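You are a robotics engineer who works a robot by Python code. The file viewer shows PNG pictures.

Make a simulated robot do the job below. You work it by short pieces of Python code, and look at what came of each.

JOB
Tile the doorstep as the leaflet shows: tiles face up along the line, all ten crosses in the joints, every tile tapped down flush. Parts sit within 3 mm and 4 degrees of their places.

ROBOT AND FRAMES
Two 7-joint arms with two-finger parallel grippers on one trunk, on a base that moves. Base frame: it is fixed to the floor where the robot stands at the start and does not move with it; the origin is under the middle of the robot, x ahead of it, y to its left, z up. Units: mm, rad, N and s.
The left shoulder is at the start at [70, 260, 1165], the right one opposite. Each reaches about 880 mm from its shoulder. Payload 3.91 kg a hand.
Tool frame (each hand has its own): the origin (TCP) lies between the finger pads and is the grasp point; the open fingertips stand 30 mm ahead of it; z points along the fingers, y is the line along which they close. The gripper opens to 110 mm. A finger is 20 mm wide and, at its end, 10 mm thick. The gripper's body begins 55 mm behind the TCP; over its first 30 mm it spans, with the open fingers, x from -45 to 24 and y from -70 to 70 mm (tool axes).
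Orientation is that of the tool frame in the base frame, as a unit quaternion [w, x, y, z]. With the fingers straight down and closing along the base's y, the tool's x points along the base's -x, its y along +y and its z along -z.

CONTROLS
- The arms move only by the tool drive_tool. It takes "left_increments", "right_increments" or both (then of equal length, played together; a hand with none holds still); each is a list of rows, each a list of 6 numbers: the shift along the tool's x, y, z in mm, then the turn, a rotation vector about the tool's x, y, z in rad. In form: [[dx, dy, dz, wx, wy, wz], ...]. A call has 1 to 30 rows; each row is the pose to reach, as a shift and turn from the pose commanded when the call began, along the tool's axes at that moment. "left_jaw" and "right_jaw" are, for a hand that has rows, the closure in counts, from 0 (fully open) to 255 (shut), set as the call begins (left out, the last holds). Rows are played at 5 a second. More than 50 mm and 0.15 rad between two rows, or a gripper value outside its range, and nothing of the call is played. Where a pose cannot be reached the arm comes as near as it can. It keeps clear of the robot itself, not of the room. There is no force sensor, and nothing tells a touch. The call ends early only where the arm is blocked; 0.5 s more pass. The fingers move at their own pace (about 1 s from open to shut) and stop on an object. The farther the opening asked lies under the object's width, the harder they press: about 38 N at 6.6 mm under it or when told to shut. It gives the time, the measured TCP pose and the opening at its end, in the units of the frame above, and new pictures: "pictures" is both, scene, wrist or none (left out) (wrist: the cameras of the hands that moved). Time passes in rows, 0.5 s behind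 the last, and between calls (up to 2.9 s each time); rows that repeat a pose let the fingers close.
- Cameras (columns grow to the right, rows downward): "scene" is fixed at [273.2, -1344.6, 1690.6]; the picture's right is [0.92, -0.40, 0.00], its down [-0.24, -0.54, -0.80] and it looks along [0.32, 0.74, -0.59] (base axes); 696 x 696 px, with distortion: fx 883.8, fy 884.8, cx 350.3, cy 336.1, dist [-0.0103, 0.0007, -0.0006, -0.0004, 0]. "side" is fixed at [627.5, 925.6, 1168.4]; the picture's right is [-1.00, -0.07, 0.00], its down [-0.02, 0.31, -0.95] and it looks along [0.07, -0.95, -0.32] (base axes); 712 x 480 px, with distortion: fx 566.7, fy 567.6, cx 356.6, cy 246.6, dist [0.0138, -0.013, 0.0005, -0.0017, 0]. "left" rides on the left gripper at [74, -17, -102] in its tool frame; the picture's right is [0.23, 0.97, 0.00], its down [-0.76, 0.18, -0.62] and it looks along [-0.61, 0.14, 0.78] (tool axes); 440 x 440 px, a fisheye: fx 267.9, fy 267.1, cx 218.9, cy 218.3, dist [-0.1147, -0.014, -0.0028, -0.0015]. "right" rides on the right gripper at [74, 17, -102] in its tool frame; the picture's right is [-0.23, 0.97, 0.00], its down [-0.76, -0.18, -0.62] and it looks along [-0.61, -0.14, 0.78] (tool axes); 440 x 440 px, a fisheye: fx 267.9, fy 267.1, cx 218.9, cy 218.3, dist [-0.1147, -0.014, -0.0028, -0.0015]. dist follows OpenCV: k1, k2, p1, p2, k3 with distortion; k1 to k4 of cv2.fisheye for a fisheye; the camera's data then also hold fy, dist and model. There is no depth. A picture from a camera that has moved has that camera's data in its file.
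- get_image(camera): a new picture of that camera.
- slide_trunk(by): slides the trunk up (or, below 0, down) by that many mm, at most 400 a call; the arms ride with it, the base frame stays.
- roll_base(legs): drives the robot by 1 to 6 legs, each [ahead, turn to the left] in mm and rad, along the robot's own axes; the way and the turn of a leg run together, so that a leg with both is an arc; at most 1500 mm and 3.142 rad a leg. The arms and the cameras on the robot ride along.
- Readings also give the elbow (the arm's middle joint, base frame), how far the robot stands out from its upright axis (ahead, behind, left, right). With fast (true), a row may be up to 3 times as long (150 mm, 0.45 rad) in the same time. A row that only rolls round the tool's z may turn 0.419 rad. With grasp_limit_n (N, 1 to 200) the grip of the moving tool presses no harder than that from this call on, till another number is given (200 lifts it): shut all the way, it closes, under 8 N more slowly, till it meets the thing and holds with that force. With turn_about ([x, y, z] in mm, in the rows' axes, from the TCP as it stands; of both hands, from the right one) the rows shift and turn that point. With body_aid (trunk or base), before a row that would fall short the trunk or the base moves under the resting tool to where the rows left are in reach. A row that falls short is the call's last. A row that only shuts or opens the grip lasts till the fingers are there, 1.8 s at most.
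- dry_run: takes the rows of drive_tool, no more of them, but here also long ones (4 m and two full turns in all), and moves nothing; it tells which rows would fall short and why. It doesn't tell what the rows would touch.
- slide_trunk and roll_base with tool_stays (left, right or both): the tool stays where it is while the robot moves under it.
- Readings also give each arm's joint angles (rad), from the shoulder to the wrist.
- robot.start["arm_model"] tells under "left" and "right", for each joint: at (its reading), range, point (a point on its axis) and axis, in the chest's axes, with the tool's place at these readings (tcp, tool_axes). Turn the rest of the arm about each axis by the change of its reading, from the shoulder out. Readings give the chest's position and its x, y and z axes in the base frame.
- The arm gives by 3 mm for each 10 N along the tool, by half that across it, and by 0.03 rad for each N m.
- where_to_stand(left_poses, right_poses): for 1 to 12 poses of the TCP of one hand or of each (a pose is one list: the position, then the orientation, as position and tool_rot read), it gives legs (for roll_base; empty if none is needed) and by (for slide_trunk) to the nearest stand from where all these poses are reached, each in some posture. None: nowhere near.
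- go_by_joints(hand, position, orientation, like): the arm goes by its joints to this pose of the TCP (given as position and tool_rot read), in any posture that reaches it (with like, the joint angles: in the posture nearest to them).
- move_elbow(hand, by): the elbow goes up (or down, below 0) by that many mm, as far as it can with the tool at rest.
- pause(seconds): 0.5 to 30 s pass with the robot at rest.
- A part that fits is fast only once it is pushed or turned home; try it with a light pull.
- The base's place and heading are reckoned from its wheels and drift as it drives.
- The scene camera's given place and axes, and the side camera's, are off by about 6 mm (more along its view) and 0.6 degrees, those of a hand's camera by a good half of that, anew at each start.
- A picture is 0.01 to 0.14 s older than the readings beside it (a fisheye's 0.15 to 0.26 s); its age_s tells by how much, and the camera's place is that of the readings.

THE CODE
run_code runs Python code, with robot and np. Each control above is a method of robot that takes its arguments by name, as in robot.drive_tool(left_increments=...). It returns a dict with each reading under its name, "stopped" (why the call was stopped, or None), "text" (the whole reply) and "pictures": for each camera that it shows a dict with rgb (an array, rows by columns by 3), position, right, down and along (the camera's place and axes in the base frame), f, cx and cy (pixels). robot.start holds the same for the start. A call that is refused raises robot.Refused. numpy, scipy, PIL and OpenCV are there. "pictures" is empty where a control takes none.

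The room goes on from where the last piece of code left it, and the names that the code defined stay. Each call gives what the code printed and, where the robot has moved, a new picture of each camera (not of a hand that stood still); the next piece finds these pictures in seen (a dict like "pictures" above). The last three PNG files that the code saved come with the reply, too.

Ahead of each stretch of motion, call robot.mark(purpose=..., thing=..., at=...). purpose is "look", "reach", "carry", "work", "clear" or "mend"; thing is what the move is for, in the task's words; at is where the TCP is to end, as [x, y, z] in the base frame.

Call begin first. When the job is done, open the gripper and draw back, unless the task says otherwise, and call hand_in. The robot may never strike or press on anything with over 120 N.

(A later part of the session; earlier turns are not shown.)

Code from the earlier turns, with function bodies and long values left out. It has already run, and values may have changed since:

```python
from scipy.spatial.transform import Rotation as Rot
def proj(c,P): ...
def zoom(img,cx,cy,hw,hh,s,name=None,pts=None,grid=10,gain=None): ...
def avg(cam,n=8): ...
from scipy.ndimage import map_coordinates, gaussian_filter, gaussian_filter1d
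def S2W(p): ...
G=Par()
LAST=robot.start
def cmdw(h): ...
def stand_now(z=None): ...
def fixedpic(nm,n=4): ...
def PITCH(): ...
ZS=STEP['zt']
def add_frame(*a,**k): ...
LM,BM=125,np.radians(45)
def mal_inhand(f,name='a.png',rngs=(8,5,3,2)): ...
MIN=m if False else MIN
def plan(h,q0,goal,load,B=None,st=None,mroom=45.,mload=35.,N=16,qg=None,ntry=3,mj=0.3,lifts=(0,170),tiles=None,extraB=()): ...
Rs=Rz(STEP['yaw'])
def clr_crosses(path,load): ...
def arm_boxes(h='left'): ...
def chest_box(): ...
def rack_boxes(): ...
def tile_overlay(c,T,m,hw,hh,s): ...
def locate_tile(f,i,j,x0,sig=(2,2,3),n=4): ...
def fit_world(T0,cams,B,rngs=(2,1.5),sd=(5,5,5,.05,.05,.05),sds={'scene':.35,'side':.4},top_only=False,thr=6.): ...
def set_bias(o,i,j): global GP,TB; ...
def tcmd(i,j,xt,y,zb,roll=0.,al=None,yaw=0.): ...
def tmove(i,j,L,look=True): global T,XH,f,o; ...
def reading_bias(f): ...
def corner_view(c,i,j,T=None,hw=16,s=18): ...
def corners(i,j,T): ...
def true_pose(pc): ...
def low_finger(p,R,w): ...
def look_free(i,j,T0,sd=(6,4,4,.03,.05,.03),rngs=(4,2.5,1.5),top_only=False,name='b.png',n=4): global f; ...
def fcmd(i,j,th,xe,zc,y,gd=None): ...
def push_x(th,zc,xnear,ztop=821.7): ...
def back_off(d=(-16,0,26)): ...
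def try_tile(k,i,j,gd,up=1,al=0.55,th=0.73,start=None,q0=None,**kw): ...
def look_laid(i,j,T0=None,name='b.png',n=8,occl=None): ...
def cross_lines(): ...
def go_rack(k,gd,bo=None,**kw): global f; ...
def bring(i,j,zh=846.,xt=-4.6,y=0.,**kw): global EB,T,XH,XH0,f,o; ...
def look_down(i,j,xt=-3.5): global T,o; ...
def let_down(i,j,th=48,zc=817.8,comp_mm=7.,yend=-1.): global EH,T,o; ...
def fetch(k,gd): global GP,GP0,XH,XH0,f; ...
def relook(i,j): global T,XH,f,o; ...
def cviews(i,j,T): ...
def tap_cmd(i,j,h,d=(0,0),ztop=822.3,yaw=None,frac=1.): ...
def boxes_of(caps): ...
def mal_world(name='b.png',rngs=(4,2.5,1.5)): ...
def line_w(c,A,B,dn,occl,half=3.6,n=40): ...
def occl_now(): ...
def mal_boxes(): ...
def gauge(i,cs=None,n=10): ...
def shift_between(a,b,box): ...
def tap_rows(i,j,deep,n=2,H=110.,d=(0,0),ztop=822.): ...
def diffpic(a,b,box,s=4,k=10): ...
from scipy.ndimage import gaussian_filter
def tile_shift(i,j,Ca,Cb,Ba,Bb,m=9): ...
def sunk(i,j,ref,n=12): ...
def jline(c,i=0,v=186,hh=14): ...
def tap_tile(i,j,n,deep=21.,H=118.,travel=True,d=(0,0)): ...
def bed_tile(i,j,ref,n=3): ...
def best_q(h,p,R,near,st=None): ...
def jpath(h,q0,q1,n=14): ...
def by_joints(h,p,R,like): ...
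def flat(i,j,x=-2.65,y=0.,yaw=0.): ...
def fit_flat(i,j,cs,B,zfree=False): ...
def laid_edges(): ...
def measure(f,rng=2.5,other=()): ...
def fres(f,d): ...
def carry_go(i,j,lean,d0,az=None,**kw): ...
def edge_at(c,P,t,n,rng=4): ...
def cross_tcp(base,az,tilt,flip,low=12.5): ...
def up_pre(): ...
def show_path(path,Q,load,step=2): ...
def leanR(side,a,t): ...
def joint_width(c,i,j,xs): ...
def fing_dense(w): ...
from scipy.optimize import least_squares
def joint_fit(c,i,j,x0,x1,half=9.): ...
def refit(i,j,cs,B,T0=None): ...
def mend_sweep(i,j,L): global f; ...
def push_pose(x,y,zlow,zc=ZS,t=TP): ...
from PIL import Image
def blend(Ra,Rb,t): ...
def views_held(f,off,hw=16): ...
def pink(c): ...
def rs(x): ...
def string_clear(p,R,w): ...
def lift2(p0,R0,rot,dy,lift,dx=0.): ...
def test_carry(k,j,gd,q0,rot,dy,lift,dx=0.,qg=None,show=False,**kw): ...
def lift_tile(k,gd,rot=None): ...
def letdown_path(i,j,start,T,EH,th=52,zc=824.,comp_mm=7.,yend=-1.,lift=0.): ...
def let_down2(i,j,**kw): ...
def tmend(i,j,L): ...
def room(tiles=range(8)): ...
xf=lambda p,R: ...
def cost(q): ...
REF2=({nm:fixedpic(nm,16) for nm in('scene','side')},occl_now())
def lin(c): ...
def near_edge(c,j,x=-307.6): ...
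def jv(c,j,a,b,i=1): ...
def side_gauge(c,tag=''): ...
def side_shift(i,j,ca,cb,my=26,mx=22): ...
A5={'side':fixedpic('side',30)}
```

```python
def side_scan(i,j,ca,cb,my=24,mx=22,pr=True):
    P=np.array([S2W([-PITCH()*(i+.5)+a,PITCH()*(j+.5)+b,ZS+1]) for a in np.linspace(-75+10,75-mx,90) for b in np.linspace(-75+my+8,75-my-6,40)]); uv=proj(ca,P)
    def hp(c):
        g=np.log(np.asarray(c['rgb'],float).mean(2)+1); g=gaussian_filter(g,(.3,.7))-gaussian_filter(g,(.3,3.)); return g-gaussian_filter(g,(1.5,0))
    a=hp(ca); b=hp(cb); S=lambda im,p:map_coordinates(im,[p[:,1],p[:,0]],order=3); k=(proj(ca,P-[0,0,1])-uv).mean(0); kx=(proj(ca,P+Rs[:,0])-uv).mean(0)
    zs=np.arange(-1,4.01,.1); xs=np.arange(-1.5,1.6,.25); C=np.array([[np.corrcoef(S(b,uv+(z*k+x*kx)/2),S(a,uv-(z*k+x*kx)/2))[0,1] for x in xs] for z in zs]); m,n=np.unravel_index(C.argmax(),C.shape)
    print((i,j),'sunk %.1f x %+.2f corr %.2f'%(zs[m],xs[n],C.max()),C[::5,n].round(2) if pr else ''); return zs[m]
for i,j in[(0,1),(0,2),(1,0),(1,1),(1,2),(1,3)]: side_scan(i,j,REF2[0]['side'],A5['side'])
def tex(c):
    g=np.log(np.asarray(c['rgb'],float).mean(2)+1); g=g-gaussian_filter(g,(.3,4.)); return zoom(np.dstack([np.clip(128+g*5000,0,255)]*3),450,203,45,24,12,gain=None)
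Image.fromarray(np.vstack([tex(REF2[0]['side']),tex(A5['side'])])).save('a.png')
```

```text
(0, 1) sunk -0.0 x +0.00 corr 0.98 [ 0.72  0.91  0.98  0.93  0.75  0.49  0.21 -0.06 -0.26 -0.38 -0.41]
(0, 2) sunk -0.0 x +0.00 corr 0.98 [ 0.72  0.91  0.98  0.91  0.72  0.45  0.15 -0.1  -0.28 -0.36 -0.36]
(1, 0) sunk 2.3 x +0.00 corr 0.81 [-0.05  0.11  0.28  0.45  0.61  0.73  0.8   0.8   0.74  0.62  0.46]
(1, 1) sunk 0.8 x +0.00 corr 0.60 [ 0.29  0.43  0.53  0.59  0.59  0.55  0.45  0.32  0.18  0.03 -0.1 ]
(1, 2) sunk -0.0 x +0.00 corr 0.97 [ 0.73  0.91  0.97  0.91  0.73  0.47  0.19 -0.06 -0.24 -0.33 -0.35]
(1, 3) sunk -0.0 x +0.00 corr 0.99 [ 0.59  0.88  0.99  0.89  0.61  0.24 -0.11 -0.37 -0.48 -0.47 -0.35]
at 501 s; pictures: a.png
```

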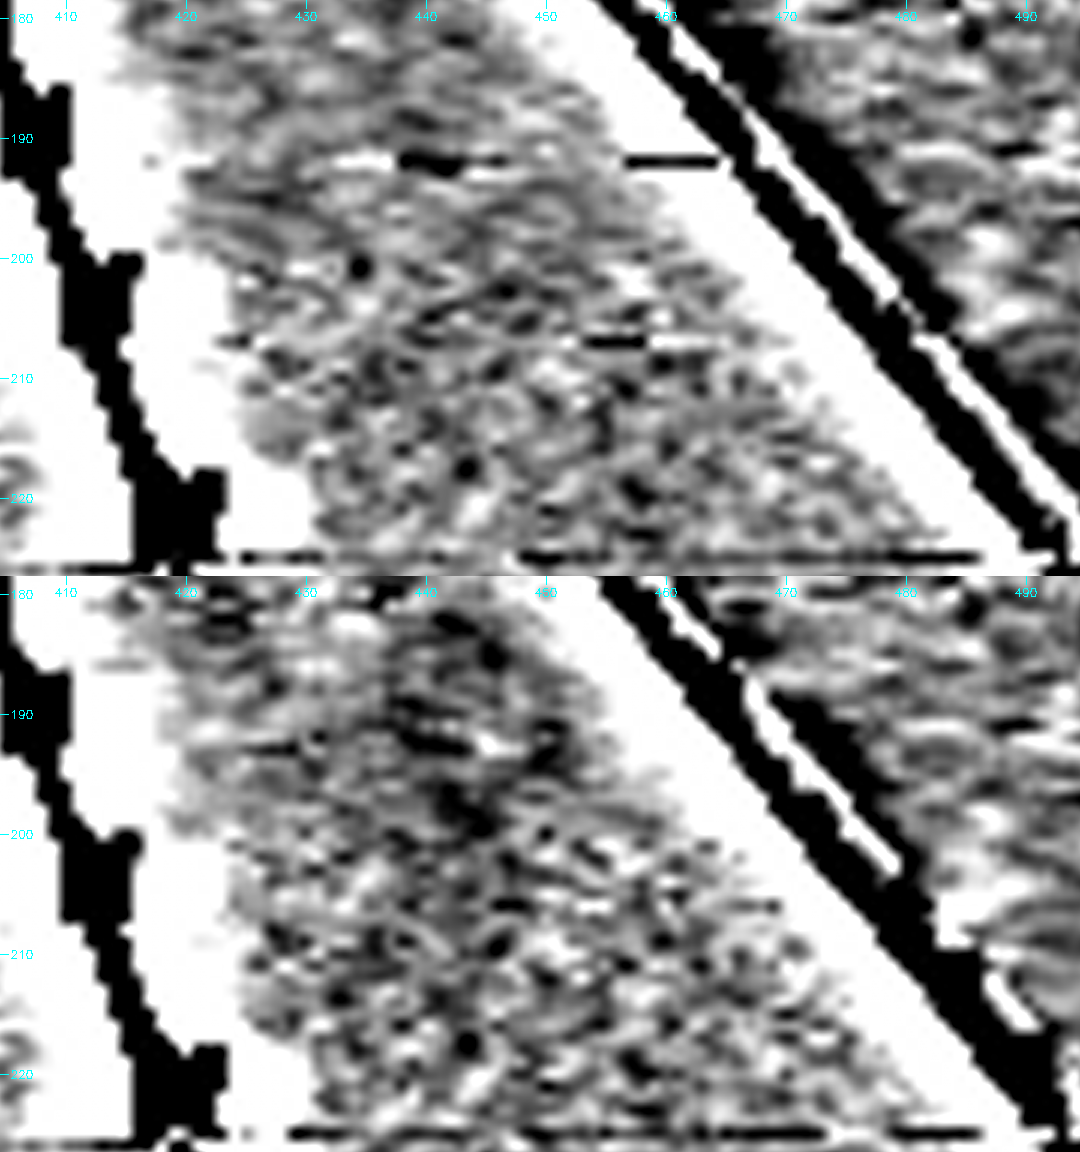

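```python
def edge_px(c,j,x,sgn,y0=28,y1=122):
    "offset in px (toward the picture's right) of a top edge of tile (1,j) running along y at x; sgn=+1: the tile lies to its right"
    g=lin(c); P=np.array([S2W([x,PITCH()*j+y,ZS]) for y in np.linspace(y0,y1,60)]); uv=proj(c,P); t=uv[-1]-uv[0]; t/=np.linalg.norm(t); n=np.array([t[1],-t[0]]); n*=np.sign(n[0])
    s=np.arange(-6,6.01,.1); xy=uv[:,None]+s[None,:,None]*n; pr=map_coordinates(g,[xy[...,1],xy[...,0]],order=3); pr=pr/pr[:,(s*sgn>3)&(s*sgn<5)].mean(1)[:,None]; p=pr.mean(0)
    return s,p,((proj(c,P+[0,0,1])-uv)@n).mean(),((proj(c,P+Rs[:,0])-uv)@n).mean()
def shift1(s,p,q,lo,hi):
    m=(s>=lo)&(s<=hi); return least_squares(lambda x:np.interp(s[m]+x[0],s,q)-(1+(p[m]-1)*x[1]),[0,1]).x[0]
def zx(j,ca,cb):
    s,p,kz,kx=edge_px(ca,j,-307.6,-1,15,135); _,q,_,_=edge_px(cb,j,-307.6,-1,15,135); d1=shift1(s,p,q,-4,1.6)
    s,p,kz2,kx2=edge_px(ca,j,-157.7,1,25,100); _,q,_,_=edge_px(cb,j,-157.7,1,25,100); d2=shift1(s,p,q,-1.0,4)
    z,x=np.linalg.solve([[kz,kx],[kz2,kx2]],[d1,d2]); print(j,'near %.2f far %.2f px -> dz %.2f dx %.2f (if no slide: dz %.2f)'%(d1,d2,z,x,d1/kz))
for j in range(-1,4): zx(j,REF2[0]['side'],A5['side'])
```

```text
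-1 near -0.01 far 0.06 px -> dz -0.51 dx -0.40 (if no slide: dz -0.03)
0 near -0.57 far -0.29 px -> dz -2.60 dx -0.11 (if no slide: dz -2.47)
1 near -0.25 far -0.26 px -> dz -0.25 dx 0.60 (if no slide: dz -0.99)
2 near -0.15 far -0.01 px -> dz -0.96 dx -0.35 (if no slide: dz -0.53)
3 near -0.04 far 0.03 px -> dz -0.38 dx -0.21 (if no slide: dz -0.12)
at 501 s; pictures: none, as the robot has not moved
```

```python
r=tap_tile(1,1,1,travel=False); A6={'side':fixedpic('side',30)}; side_gauge(A6['side'],'after')
for j in range(0,3): zx(j,A5['side'],A6['side'])
for j in range(0,3): side_scan(1,j,A5['side'],A6['side']); side_shift(1,j,A5['side'],A6['side'])
```

```text
right 3 rows: joint margin 0.56@2, chest 81@2, arm-room 43@1, hand-room 13@0, load-room -16@0, miss 0.0 mm 0.000 rad end q [ 0.77  0.77 -1.55  1.95 -0.6   0.92 -1.22] max dq 0.28
dry: every row is in reach
right t 501.6 err [ 0.92 -1.16  2.87] mrad [-19.03   0.56   2.15] w 21.6 q [0.761, 0.778, -1.525, 1.962, -0.616, 0.906, -1.21] chest z 1266.1
after near edges [[-0.5, 0.3], [0.1, 0.1], [-0.3, -0.1], [1.7, 2.5], [2.0, 2.0]]
after joints near row (height,width) [[[-2.21, 0.49], [-0.1, 0.42]], [[-0.28, 0.63], [-0.3, 0.6]], [[-4.96, 0.12], [-1.48, 0.19]], [[2.22, 0.58], [2.21, 0.72]], [[2.3, 0.0], [2.33, 0.0]]]
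0 near 0.01 far -0.00 px -> dz 0.12 dx 0.05 (if no slide: dz 0.06)
1 near -0.18 far -0.14 px -> dz -0.46 dx 0.19 (if no slide: dz -0.70)
2 near -0.01 far -0.02 px -> dz 0.05 dx 0.06 (if no slide: dz -0.03)
(1, 0) sunk -0.0 x +0.00 corr 0.95 [ 0.79  0.91  0.95  0.9   0.77  0.58  0.36  0.14 -0.04 -0.18 -0.26]
(1, 0) px [-0.11  0.  ] sunk 0.00 x +0.31 corr 0.98
(1, 1) sunk 0.4 x +0.50 corr 0.70 [ 0.42  0.58  0.68  0.7   0.65  0.53  0.38  0.22  0.07 -0.05 -0.12]
(1, 1) px [-0.03  0.15] sunk 0.38 x +0.05 corr 0.97
(1, 2) sunk -0.0 x +0.00 corr 0.99 [ 0.73  0.92  0.99  0.92  0.74  0.48  0.2  -0.05 -0.23 -0.33 -0.35]
(1, 2) px [-0.01  0.01] sunk 0.02 x +0.01 corr 0.99
at 502 s; pictures: scene, right, side
```

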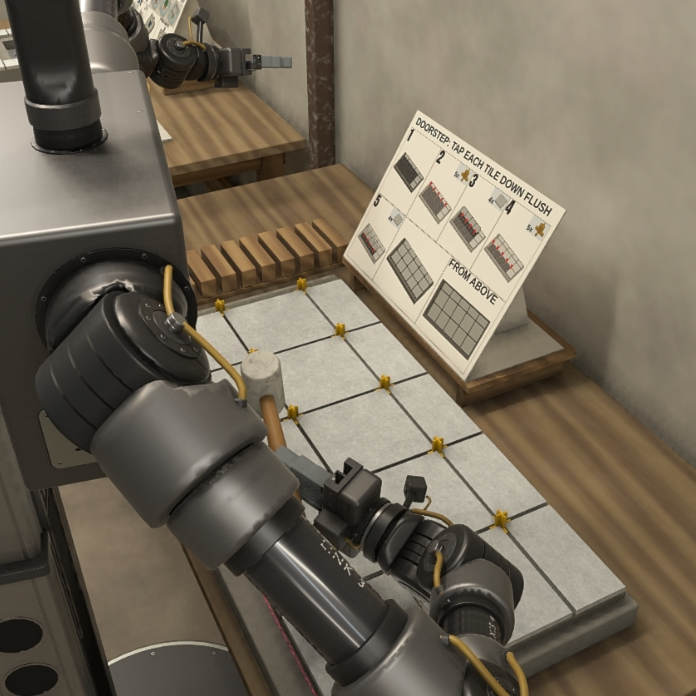

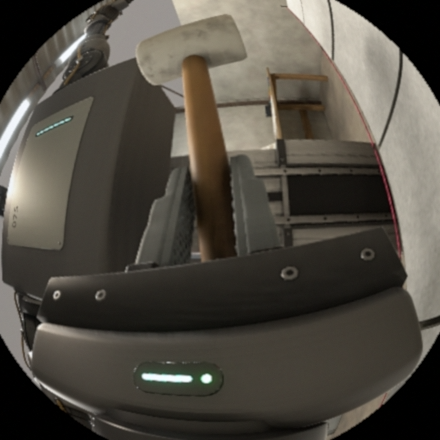

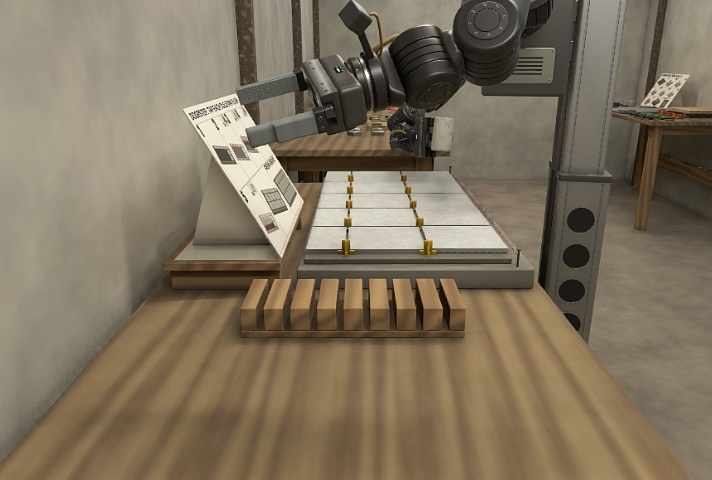

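```python
def more(j,A,n=1):
    r=tap_tile(1,j,n,travel=False); A2={'side':fixedpic('side',30)}; print('near edges',[near_edge(A2['side'],k)[0].round(1).tolist() for k in range(-1,4)]); zx(j,A['side'],A2['side']); side_scan(1,j,A['side'],A2['side'],pr=False); side_shift(1,j,A['side'],A2['side']); return A2
A7=more(1,A6)
```

```text
right 3 rows: joint margin 0.56@2, chest 81@2, arm-room 43@1, hand-room 13@0, load-room -16@0, miss 0.0 mm 0.000 rad end q [ 0.75  0.77 -1.53  1.95 -0.61  0.92 -1.23] max dq 0.28
dry: every row is in reach
right t 502.7 err [ 3.04 -6.21  1.57] mrad [-14.95   5.35   2.58] w 21.6 q [0.77, 0.789, -1.538, 1.953, -0.616, 0.925, -1.216] chest z 1266.2
near edges [[-0.5, 0.3], [0.1, 0.0], [-0.3, -0.2], [1.6, 2.5], [1.9, 2.0]]
1 near -0.00 far 0.10 px -> dz -0.66 dx -0.53 (if no slide: dz -0.02)
(1, 1) sunk -0.0 x +0.00 corr 0.97 
(1, 1) px [0.01 0.04] sunk 0.11 x -0.03 corr 0.99
at 503 s; pictures: scene, right, side
```

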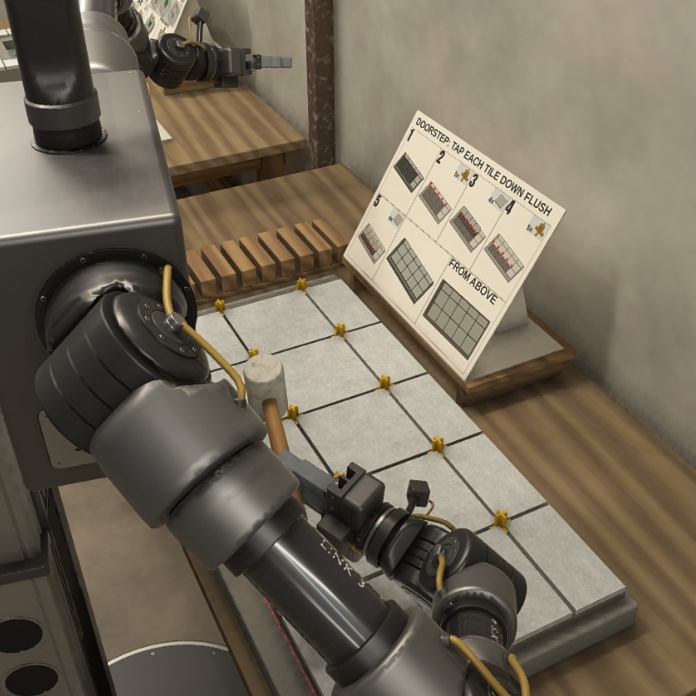

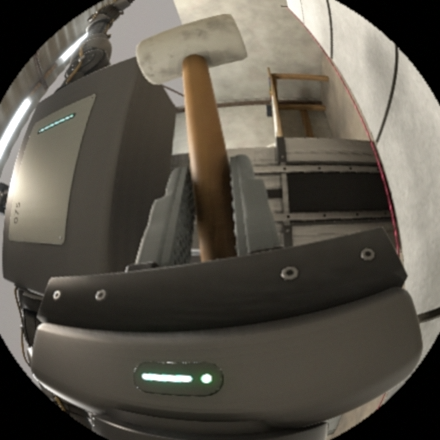

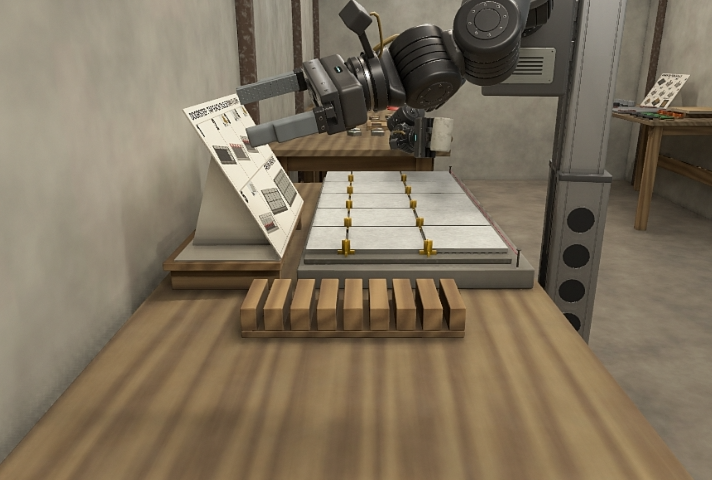

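```python
fr=add_frame('right',avg('right',6),LAST['right_grip_width']); M5=mal_inhand(fr); print(np.degrees(Rot.from_matrix(MIN['F'].T@M5['F']).as_rotvec()),MIN['F'].T@(M5['p']-MIN['p']))
XM=mal_world()
```

```text
mallet in hand: turn deg [-5.77 -5.54  0.28] head shift [  0.89   1.55 -14.78] rms 0.72
[ 2.19 -5.15 -0.16] [0.2  1.03 4.81]
head error (step axes) [ 7.37  4.06 -0.52] [-28.81 -52.05 -10.68] rms 1.07
at 503 s; pictures: a.png, b.png
```

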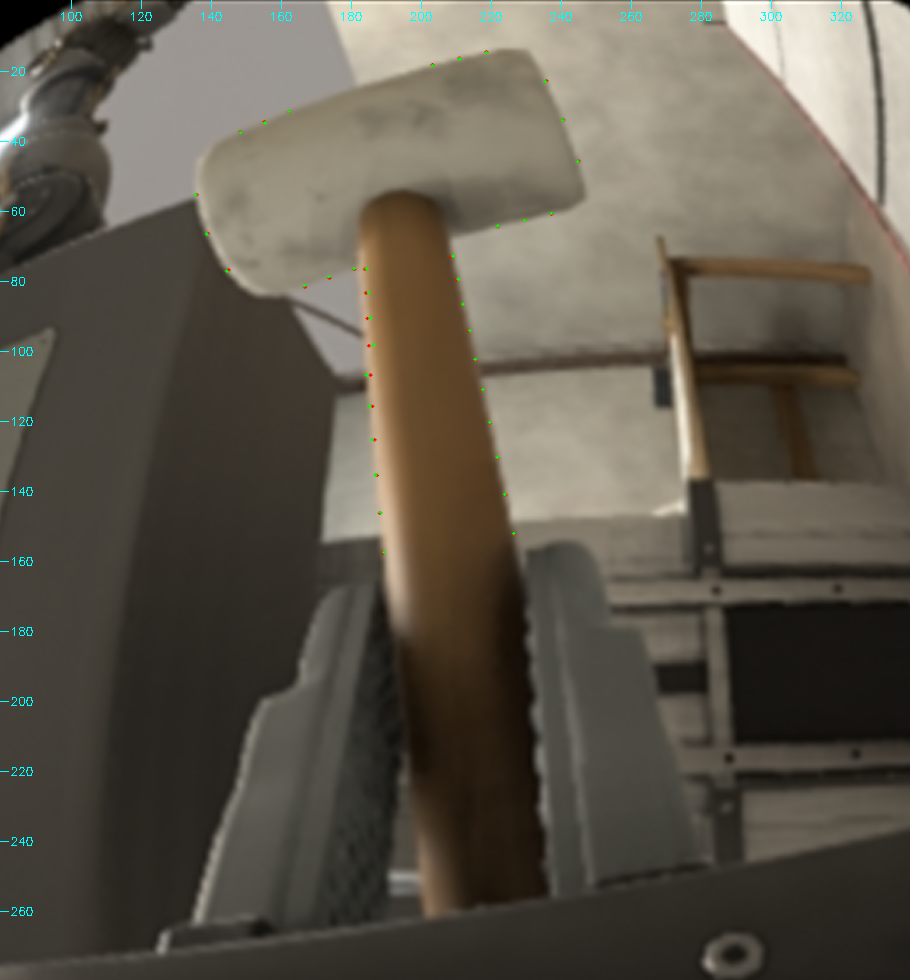

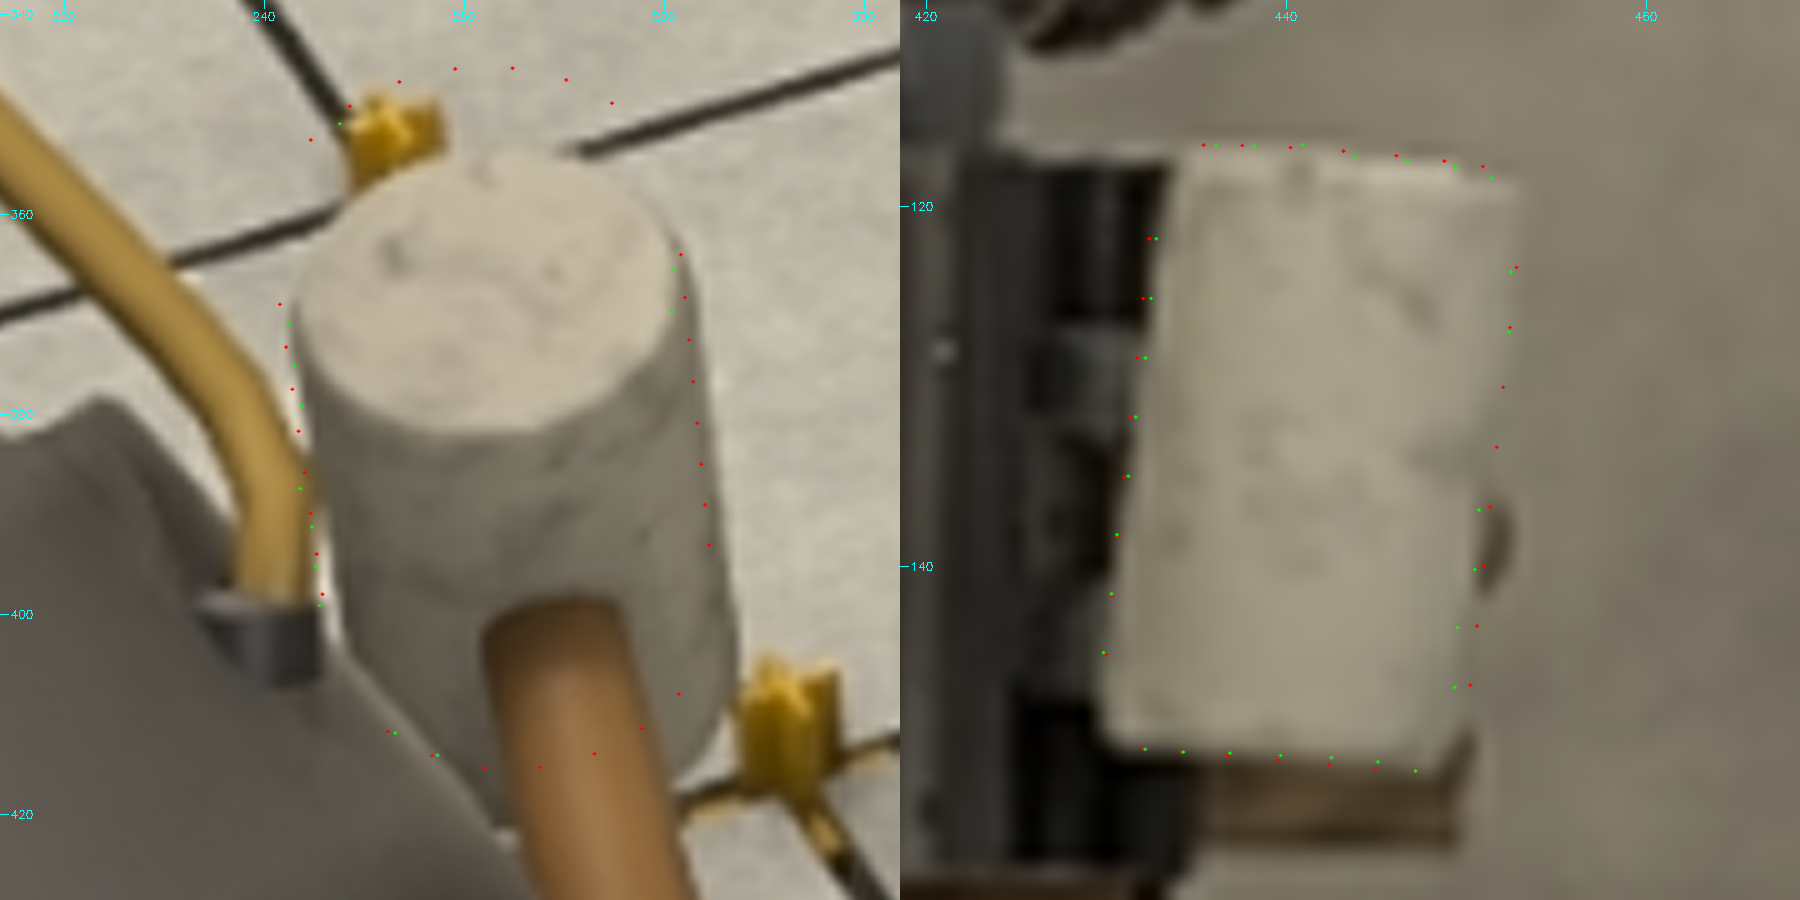

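```python
r=tap_tile(1,2,4); A8={'side':fixedpic('side',30)}; side_gauge(A8['side'],'after'); zx(2,A7['side'],A8['side']); side_scan(1,2,A7['side'],A8['side']); side_shift(1,2,A7['side'],A8['side'])
Image.fromarray(zoom(A8['side']['rgb'],440,212,80,46,9,gain=1)).save('b.png')
```

```text
right 20 rows: joint margin 0.56@0, chest 66@2, arm-room 43@18, hand-room 13@5, load-room -16@5, miss 0.0 mm 0.000 rad end q [ 0.68  0.41 -1.52  1.89 -0.52  0.62 -1.11] max dq 0.24
dry: every row is in reach
right t 507.2 err [ 1.34 -4.04  3.73] mrad [-15.51  -3.27  -6.83] w 21.7 q [0.684, 0.429, -1.517, 1.913, -0.522, 0.606, -1.089] chest z 1267.3
after near edges [[-0.3, 0.1], [0.1, 0.2], [-0.2, 0.1], [-0.5, 0.0], [1.9, 2.0]]
after joints near row (height,width) [[[2.02, 0.22], [1.39, 0.29]], [[-0.22, 0.62], [-0.11, 0.58]], [[-0.54, 0.53], [-0.54, 0.54]], [[2.46, -0.04], [1.58, 0.17]], [[2.3, 0.0], [2.34, 0.0]]]
2 near -0.97 far -0.38 px -> dz -4.27 dx -0.69 (if no slide: dz -3.42)
(1, 2) sunk 2.1 x +0.00 corr 0.85 [-0.16 -0.02  0.17  0.39  0.61  0.77  0.85  0.82  0.68  0.46  0.2 ]
(1, 2) px [-0.07  0.81] sunk 1.91 x +0.05 corr 0.93
at 507 s; pictures: scene, right, side, b.png
```

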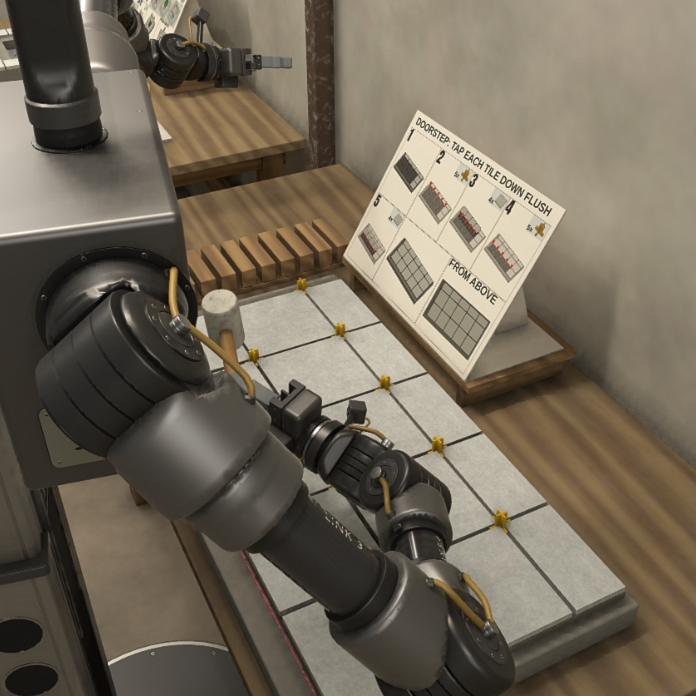

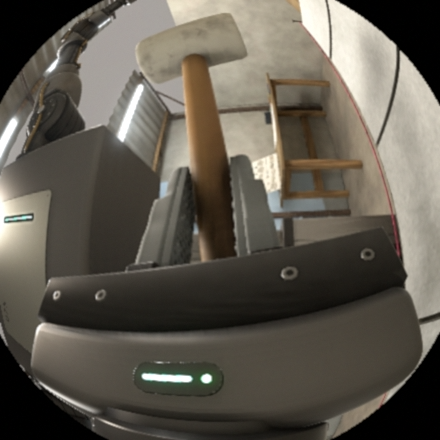

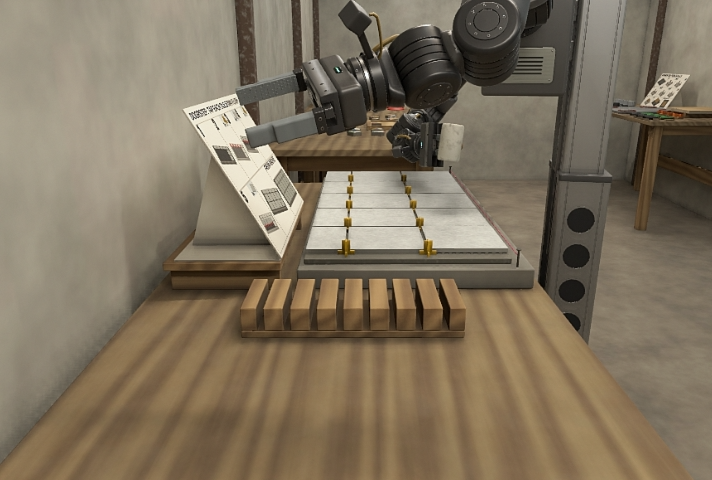

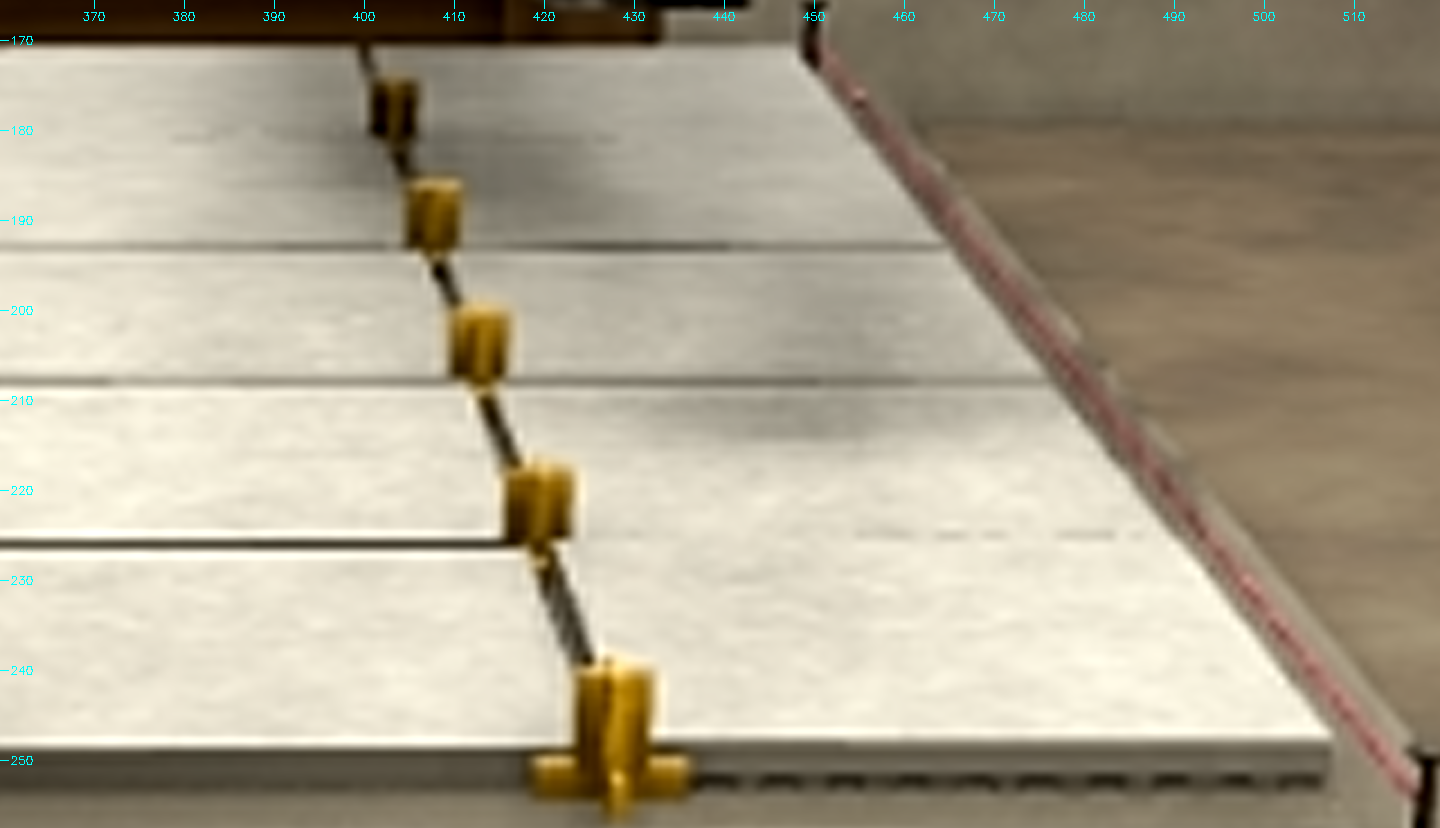

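```python
r=tap_tile(1,3,4); A9={'side':fixedpic('side',30)}; side_gauge(A9['side'],'after'); zx(3,A8['side'],A9['side']); side_scan(1,3,A8['side'],A9['side']); side_shift(1,3,A8['side'],A9['side'])
Image.fromarray(zoom(A9['side']['rgb'],420,217,100,46,8,gain=1)).save('b.png')
```

```text
right 20 rows: joint margin 0.40@6, chest 27@18, arm-room 43@18, hand-room 13@5, load-room -16@5, miss 0.0 mm 0.000 rad end q [ 0.64  0.02 -1.56  1.62 -0.48  0.49 -1.1 ] max dq 0.22
dry: every row is in reach
right t 511.7 err [-2.26 -0.72  2.19] mrad [-8.83  2.63 -6.3 ] w 21.8 q [0.639, 0.031, -1.55, 1.648, -0.487, 0.463, -1.084] chest z 1266.3
after near edges [[-9.3, -12.8], [0.0, 0.1], [-0.2, 0.2], [-0.3, 0.1], [0.3, 0.2]]
after joints near row (height,width) [[[-4.78, -0.2], [6.94, -5.84]], [[0.21, 0.53], [-0.16, 0.53]], [[-0.65, 0.53], [-0.25, 0.75]], [[-0.07, 0.51], [0.07, 0.67]], [[0.47, 0.0], [0.52, 0.0]]]
3 near -0.66 far -0.28 px -> dz -2.50 dx -0.35 (if no slide: dz -2.08)
(1, 3) sunk 1.9 x -0.25 corr 0.92 [-0.37 -0.22  0.04  0.36  0.66  0.87  0.91  0.78  0.49  0.14 -0.2 ]
(1, 3) px [0.02 0.86] sunk 1.82 x -0.14 corr 0.94
at 512 s; pictures: scene, right, side, b.png
```

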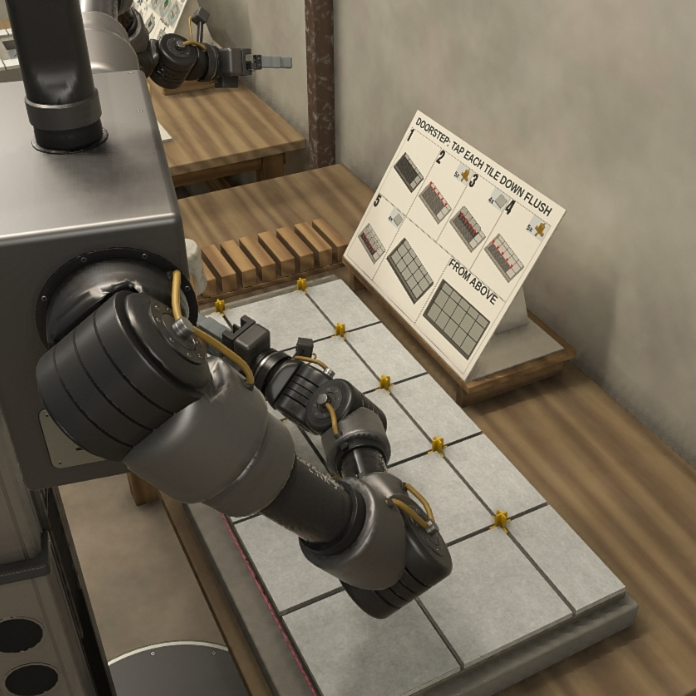

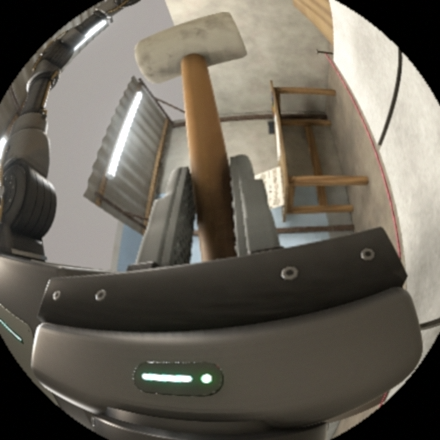

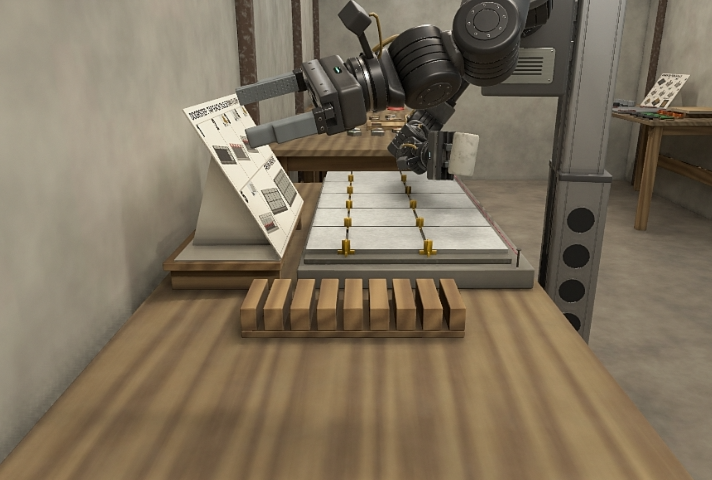

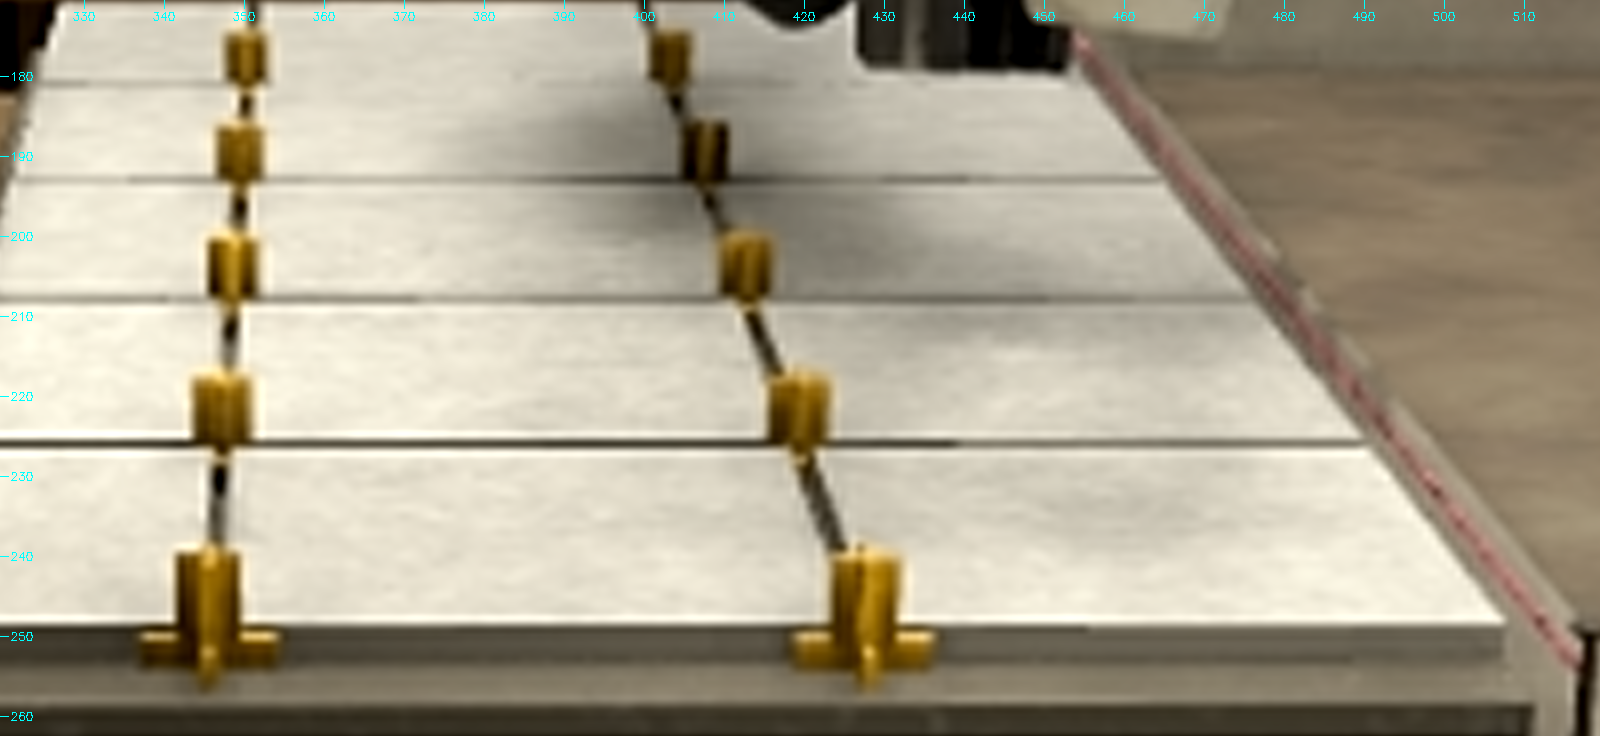

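```python
A10=more(3,A9)
```

```text
right 3 rows: joint margin 0.40@1, chest 27@1, arm-room 43@1, hand-room 13@0, load-room -16@0, miss 0.0 mm 0.000 rad end q [ 0.64  0.02 -1.55  1.62 -0.49  0.49 -1.1 ] max dq 0.22
dry: every row is in reach
right t 512.8 err [3.26 0.25 2.89] mrad [-13.27   1.59   0.85] w 21.8 q [0.648, 0.019, -1.541, 1.625, -0.499, 0.478, -1.08] chest z 1266.2
near edges [[13.2, 2.8], [0.0, 0.1], [-0.2, 0.3], [-0.4, 0.1], [0.2, 0.2]]
3 near -0.02 far -0.01 px -> dz -0.05 dx 0.00 (if no slide: dz -0.05)
(1, 3) sunk -0.0 x +0.00 corr 0.97 
(1, 3) px [-0.03  0.02] sunk 0.04 x +0.07 corr 0.98
at 513 s; pictures: scene, right, side
```

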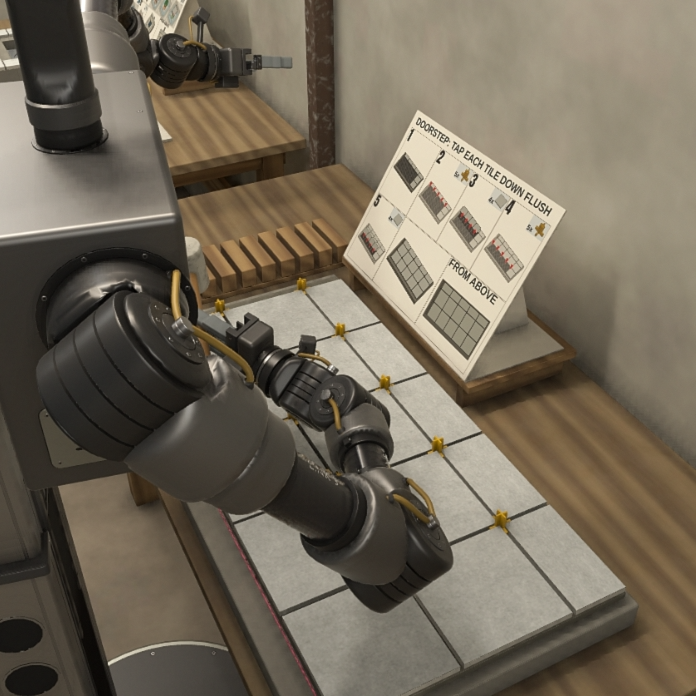

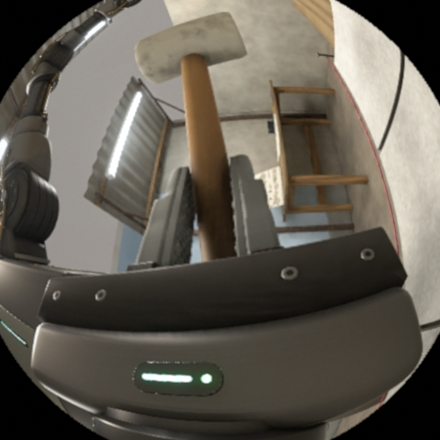

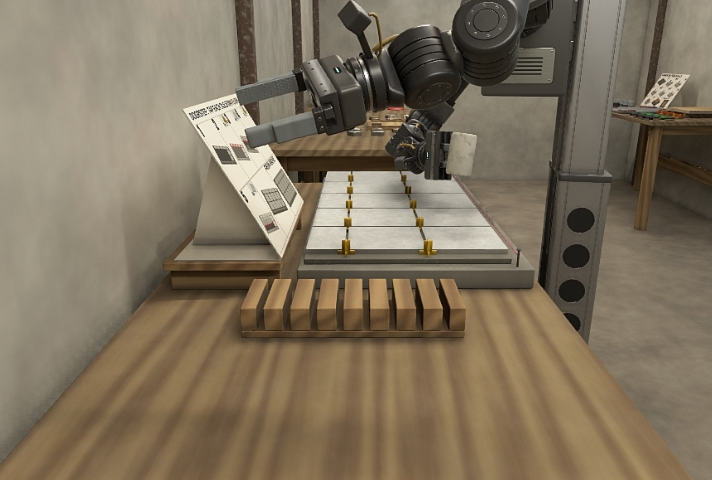

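```python
import inspect
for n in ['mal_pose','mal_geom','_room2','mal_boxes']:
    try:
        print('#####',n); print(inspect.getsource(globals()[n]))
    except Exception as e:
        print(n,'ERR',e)
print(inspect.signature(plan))
print(G.v['mals'],LM)
fr=add_frame('right',avg('right',6),LAST['right_grip_width']); M6=mal_inhand(fr)
print(M6)
sc=fixedpic('scene',6); sd=fixedpic('side',6)
Image.fromarray(np.clip(sc['rgb'],0,255).astype(np.uint8)).resize((1392,1392),Image.LANCZOS).save('s1.png')
Image.fromarray(np.clip(sd['rgb'],0,255).astype(np.uint8)).resize((1424,960),Image.LANCZOS).save('s2.png')
print(cmdw('right'),cmdw('left'),stand_now())
```

```text
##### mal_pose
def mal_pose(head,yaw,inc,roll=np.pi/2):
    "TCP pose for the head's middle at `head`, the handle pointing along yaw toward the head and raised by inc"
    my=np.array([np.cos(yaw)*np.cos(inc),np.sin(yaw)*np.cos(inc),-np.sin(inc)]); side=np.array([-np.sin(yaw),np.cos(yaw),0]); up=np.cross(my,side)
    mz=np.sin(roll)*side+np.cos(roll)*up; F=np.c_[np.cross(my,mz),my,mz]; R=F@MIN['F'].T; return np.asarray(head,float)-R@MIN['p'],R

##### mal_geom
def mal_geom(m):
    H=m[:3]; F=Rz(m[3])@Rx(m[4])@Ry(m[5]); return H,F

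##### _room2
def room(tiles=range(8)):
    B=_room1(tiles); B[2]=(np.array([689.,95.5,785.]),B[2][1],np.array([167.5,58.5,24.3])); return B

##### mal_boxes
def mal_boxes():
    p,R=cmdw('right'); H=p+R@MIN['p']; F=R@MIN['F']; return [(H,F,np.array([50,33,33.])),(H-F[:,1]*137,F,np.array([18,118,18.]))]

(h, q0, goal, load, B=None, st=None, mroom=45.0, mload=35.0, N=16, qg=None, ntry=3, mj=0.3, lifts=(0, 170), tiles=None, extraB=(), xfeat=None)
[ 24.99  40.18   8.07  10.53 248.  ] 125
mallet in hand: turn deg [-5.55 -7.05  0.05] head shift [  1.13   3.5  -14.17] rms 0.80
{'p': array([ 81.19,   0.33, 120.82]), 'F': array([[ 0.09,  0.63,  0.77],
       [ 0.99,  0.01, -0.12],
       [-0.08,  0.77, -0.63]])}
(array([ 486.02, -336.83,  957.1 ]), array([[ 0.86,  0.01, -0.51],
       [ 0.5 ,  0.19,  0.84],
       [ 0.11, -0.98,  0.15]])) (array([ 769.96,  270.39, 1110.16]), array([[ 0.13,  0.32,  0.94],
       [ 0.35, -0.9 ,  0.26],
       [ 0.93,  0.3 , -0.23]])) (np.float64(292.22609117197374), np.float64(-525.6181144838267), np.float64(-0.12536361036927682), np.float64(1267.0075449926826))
at 513 s; pictures: a.png, s1.png, s2.png
```

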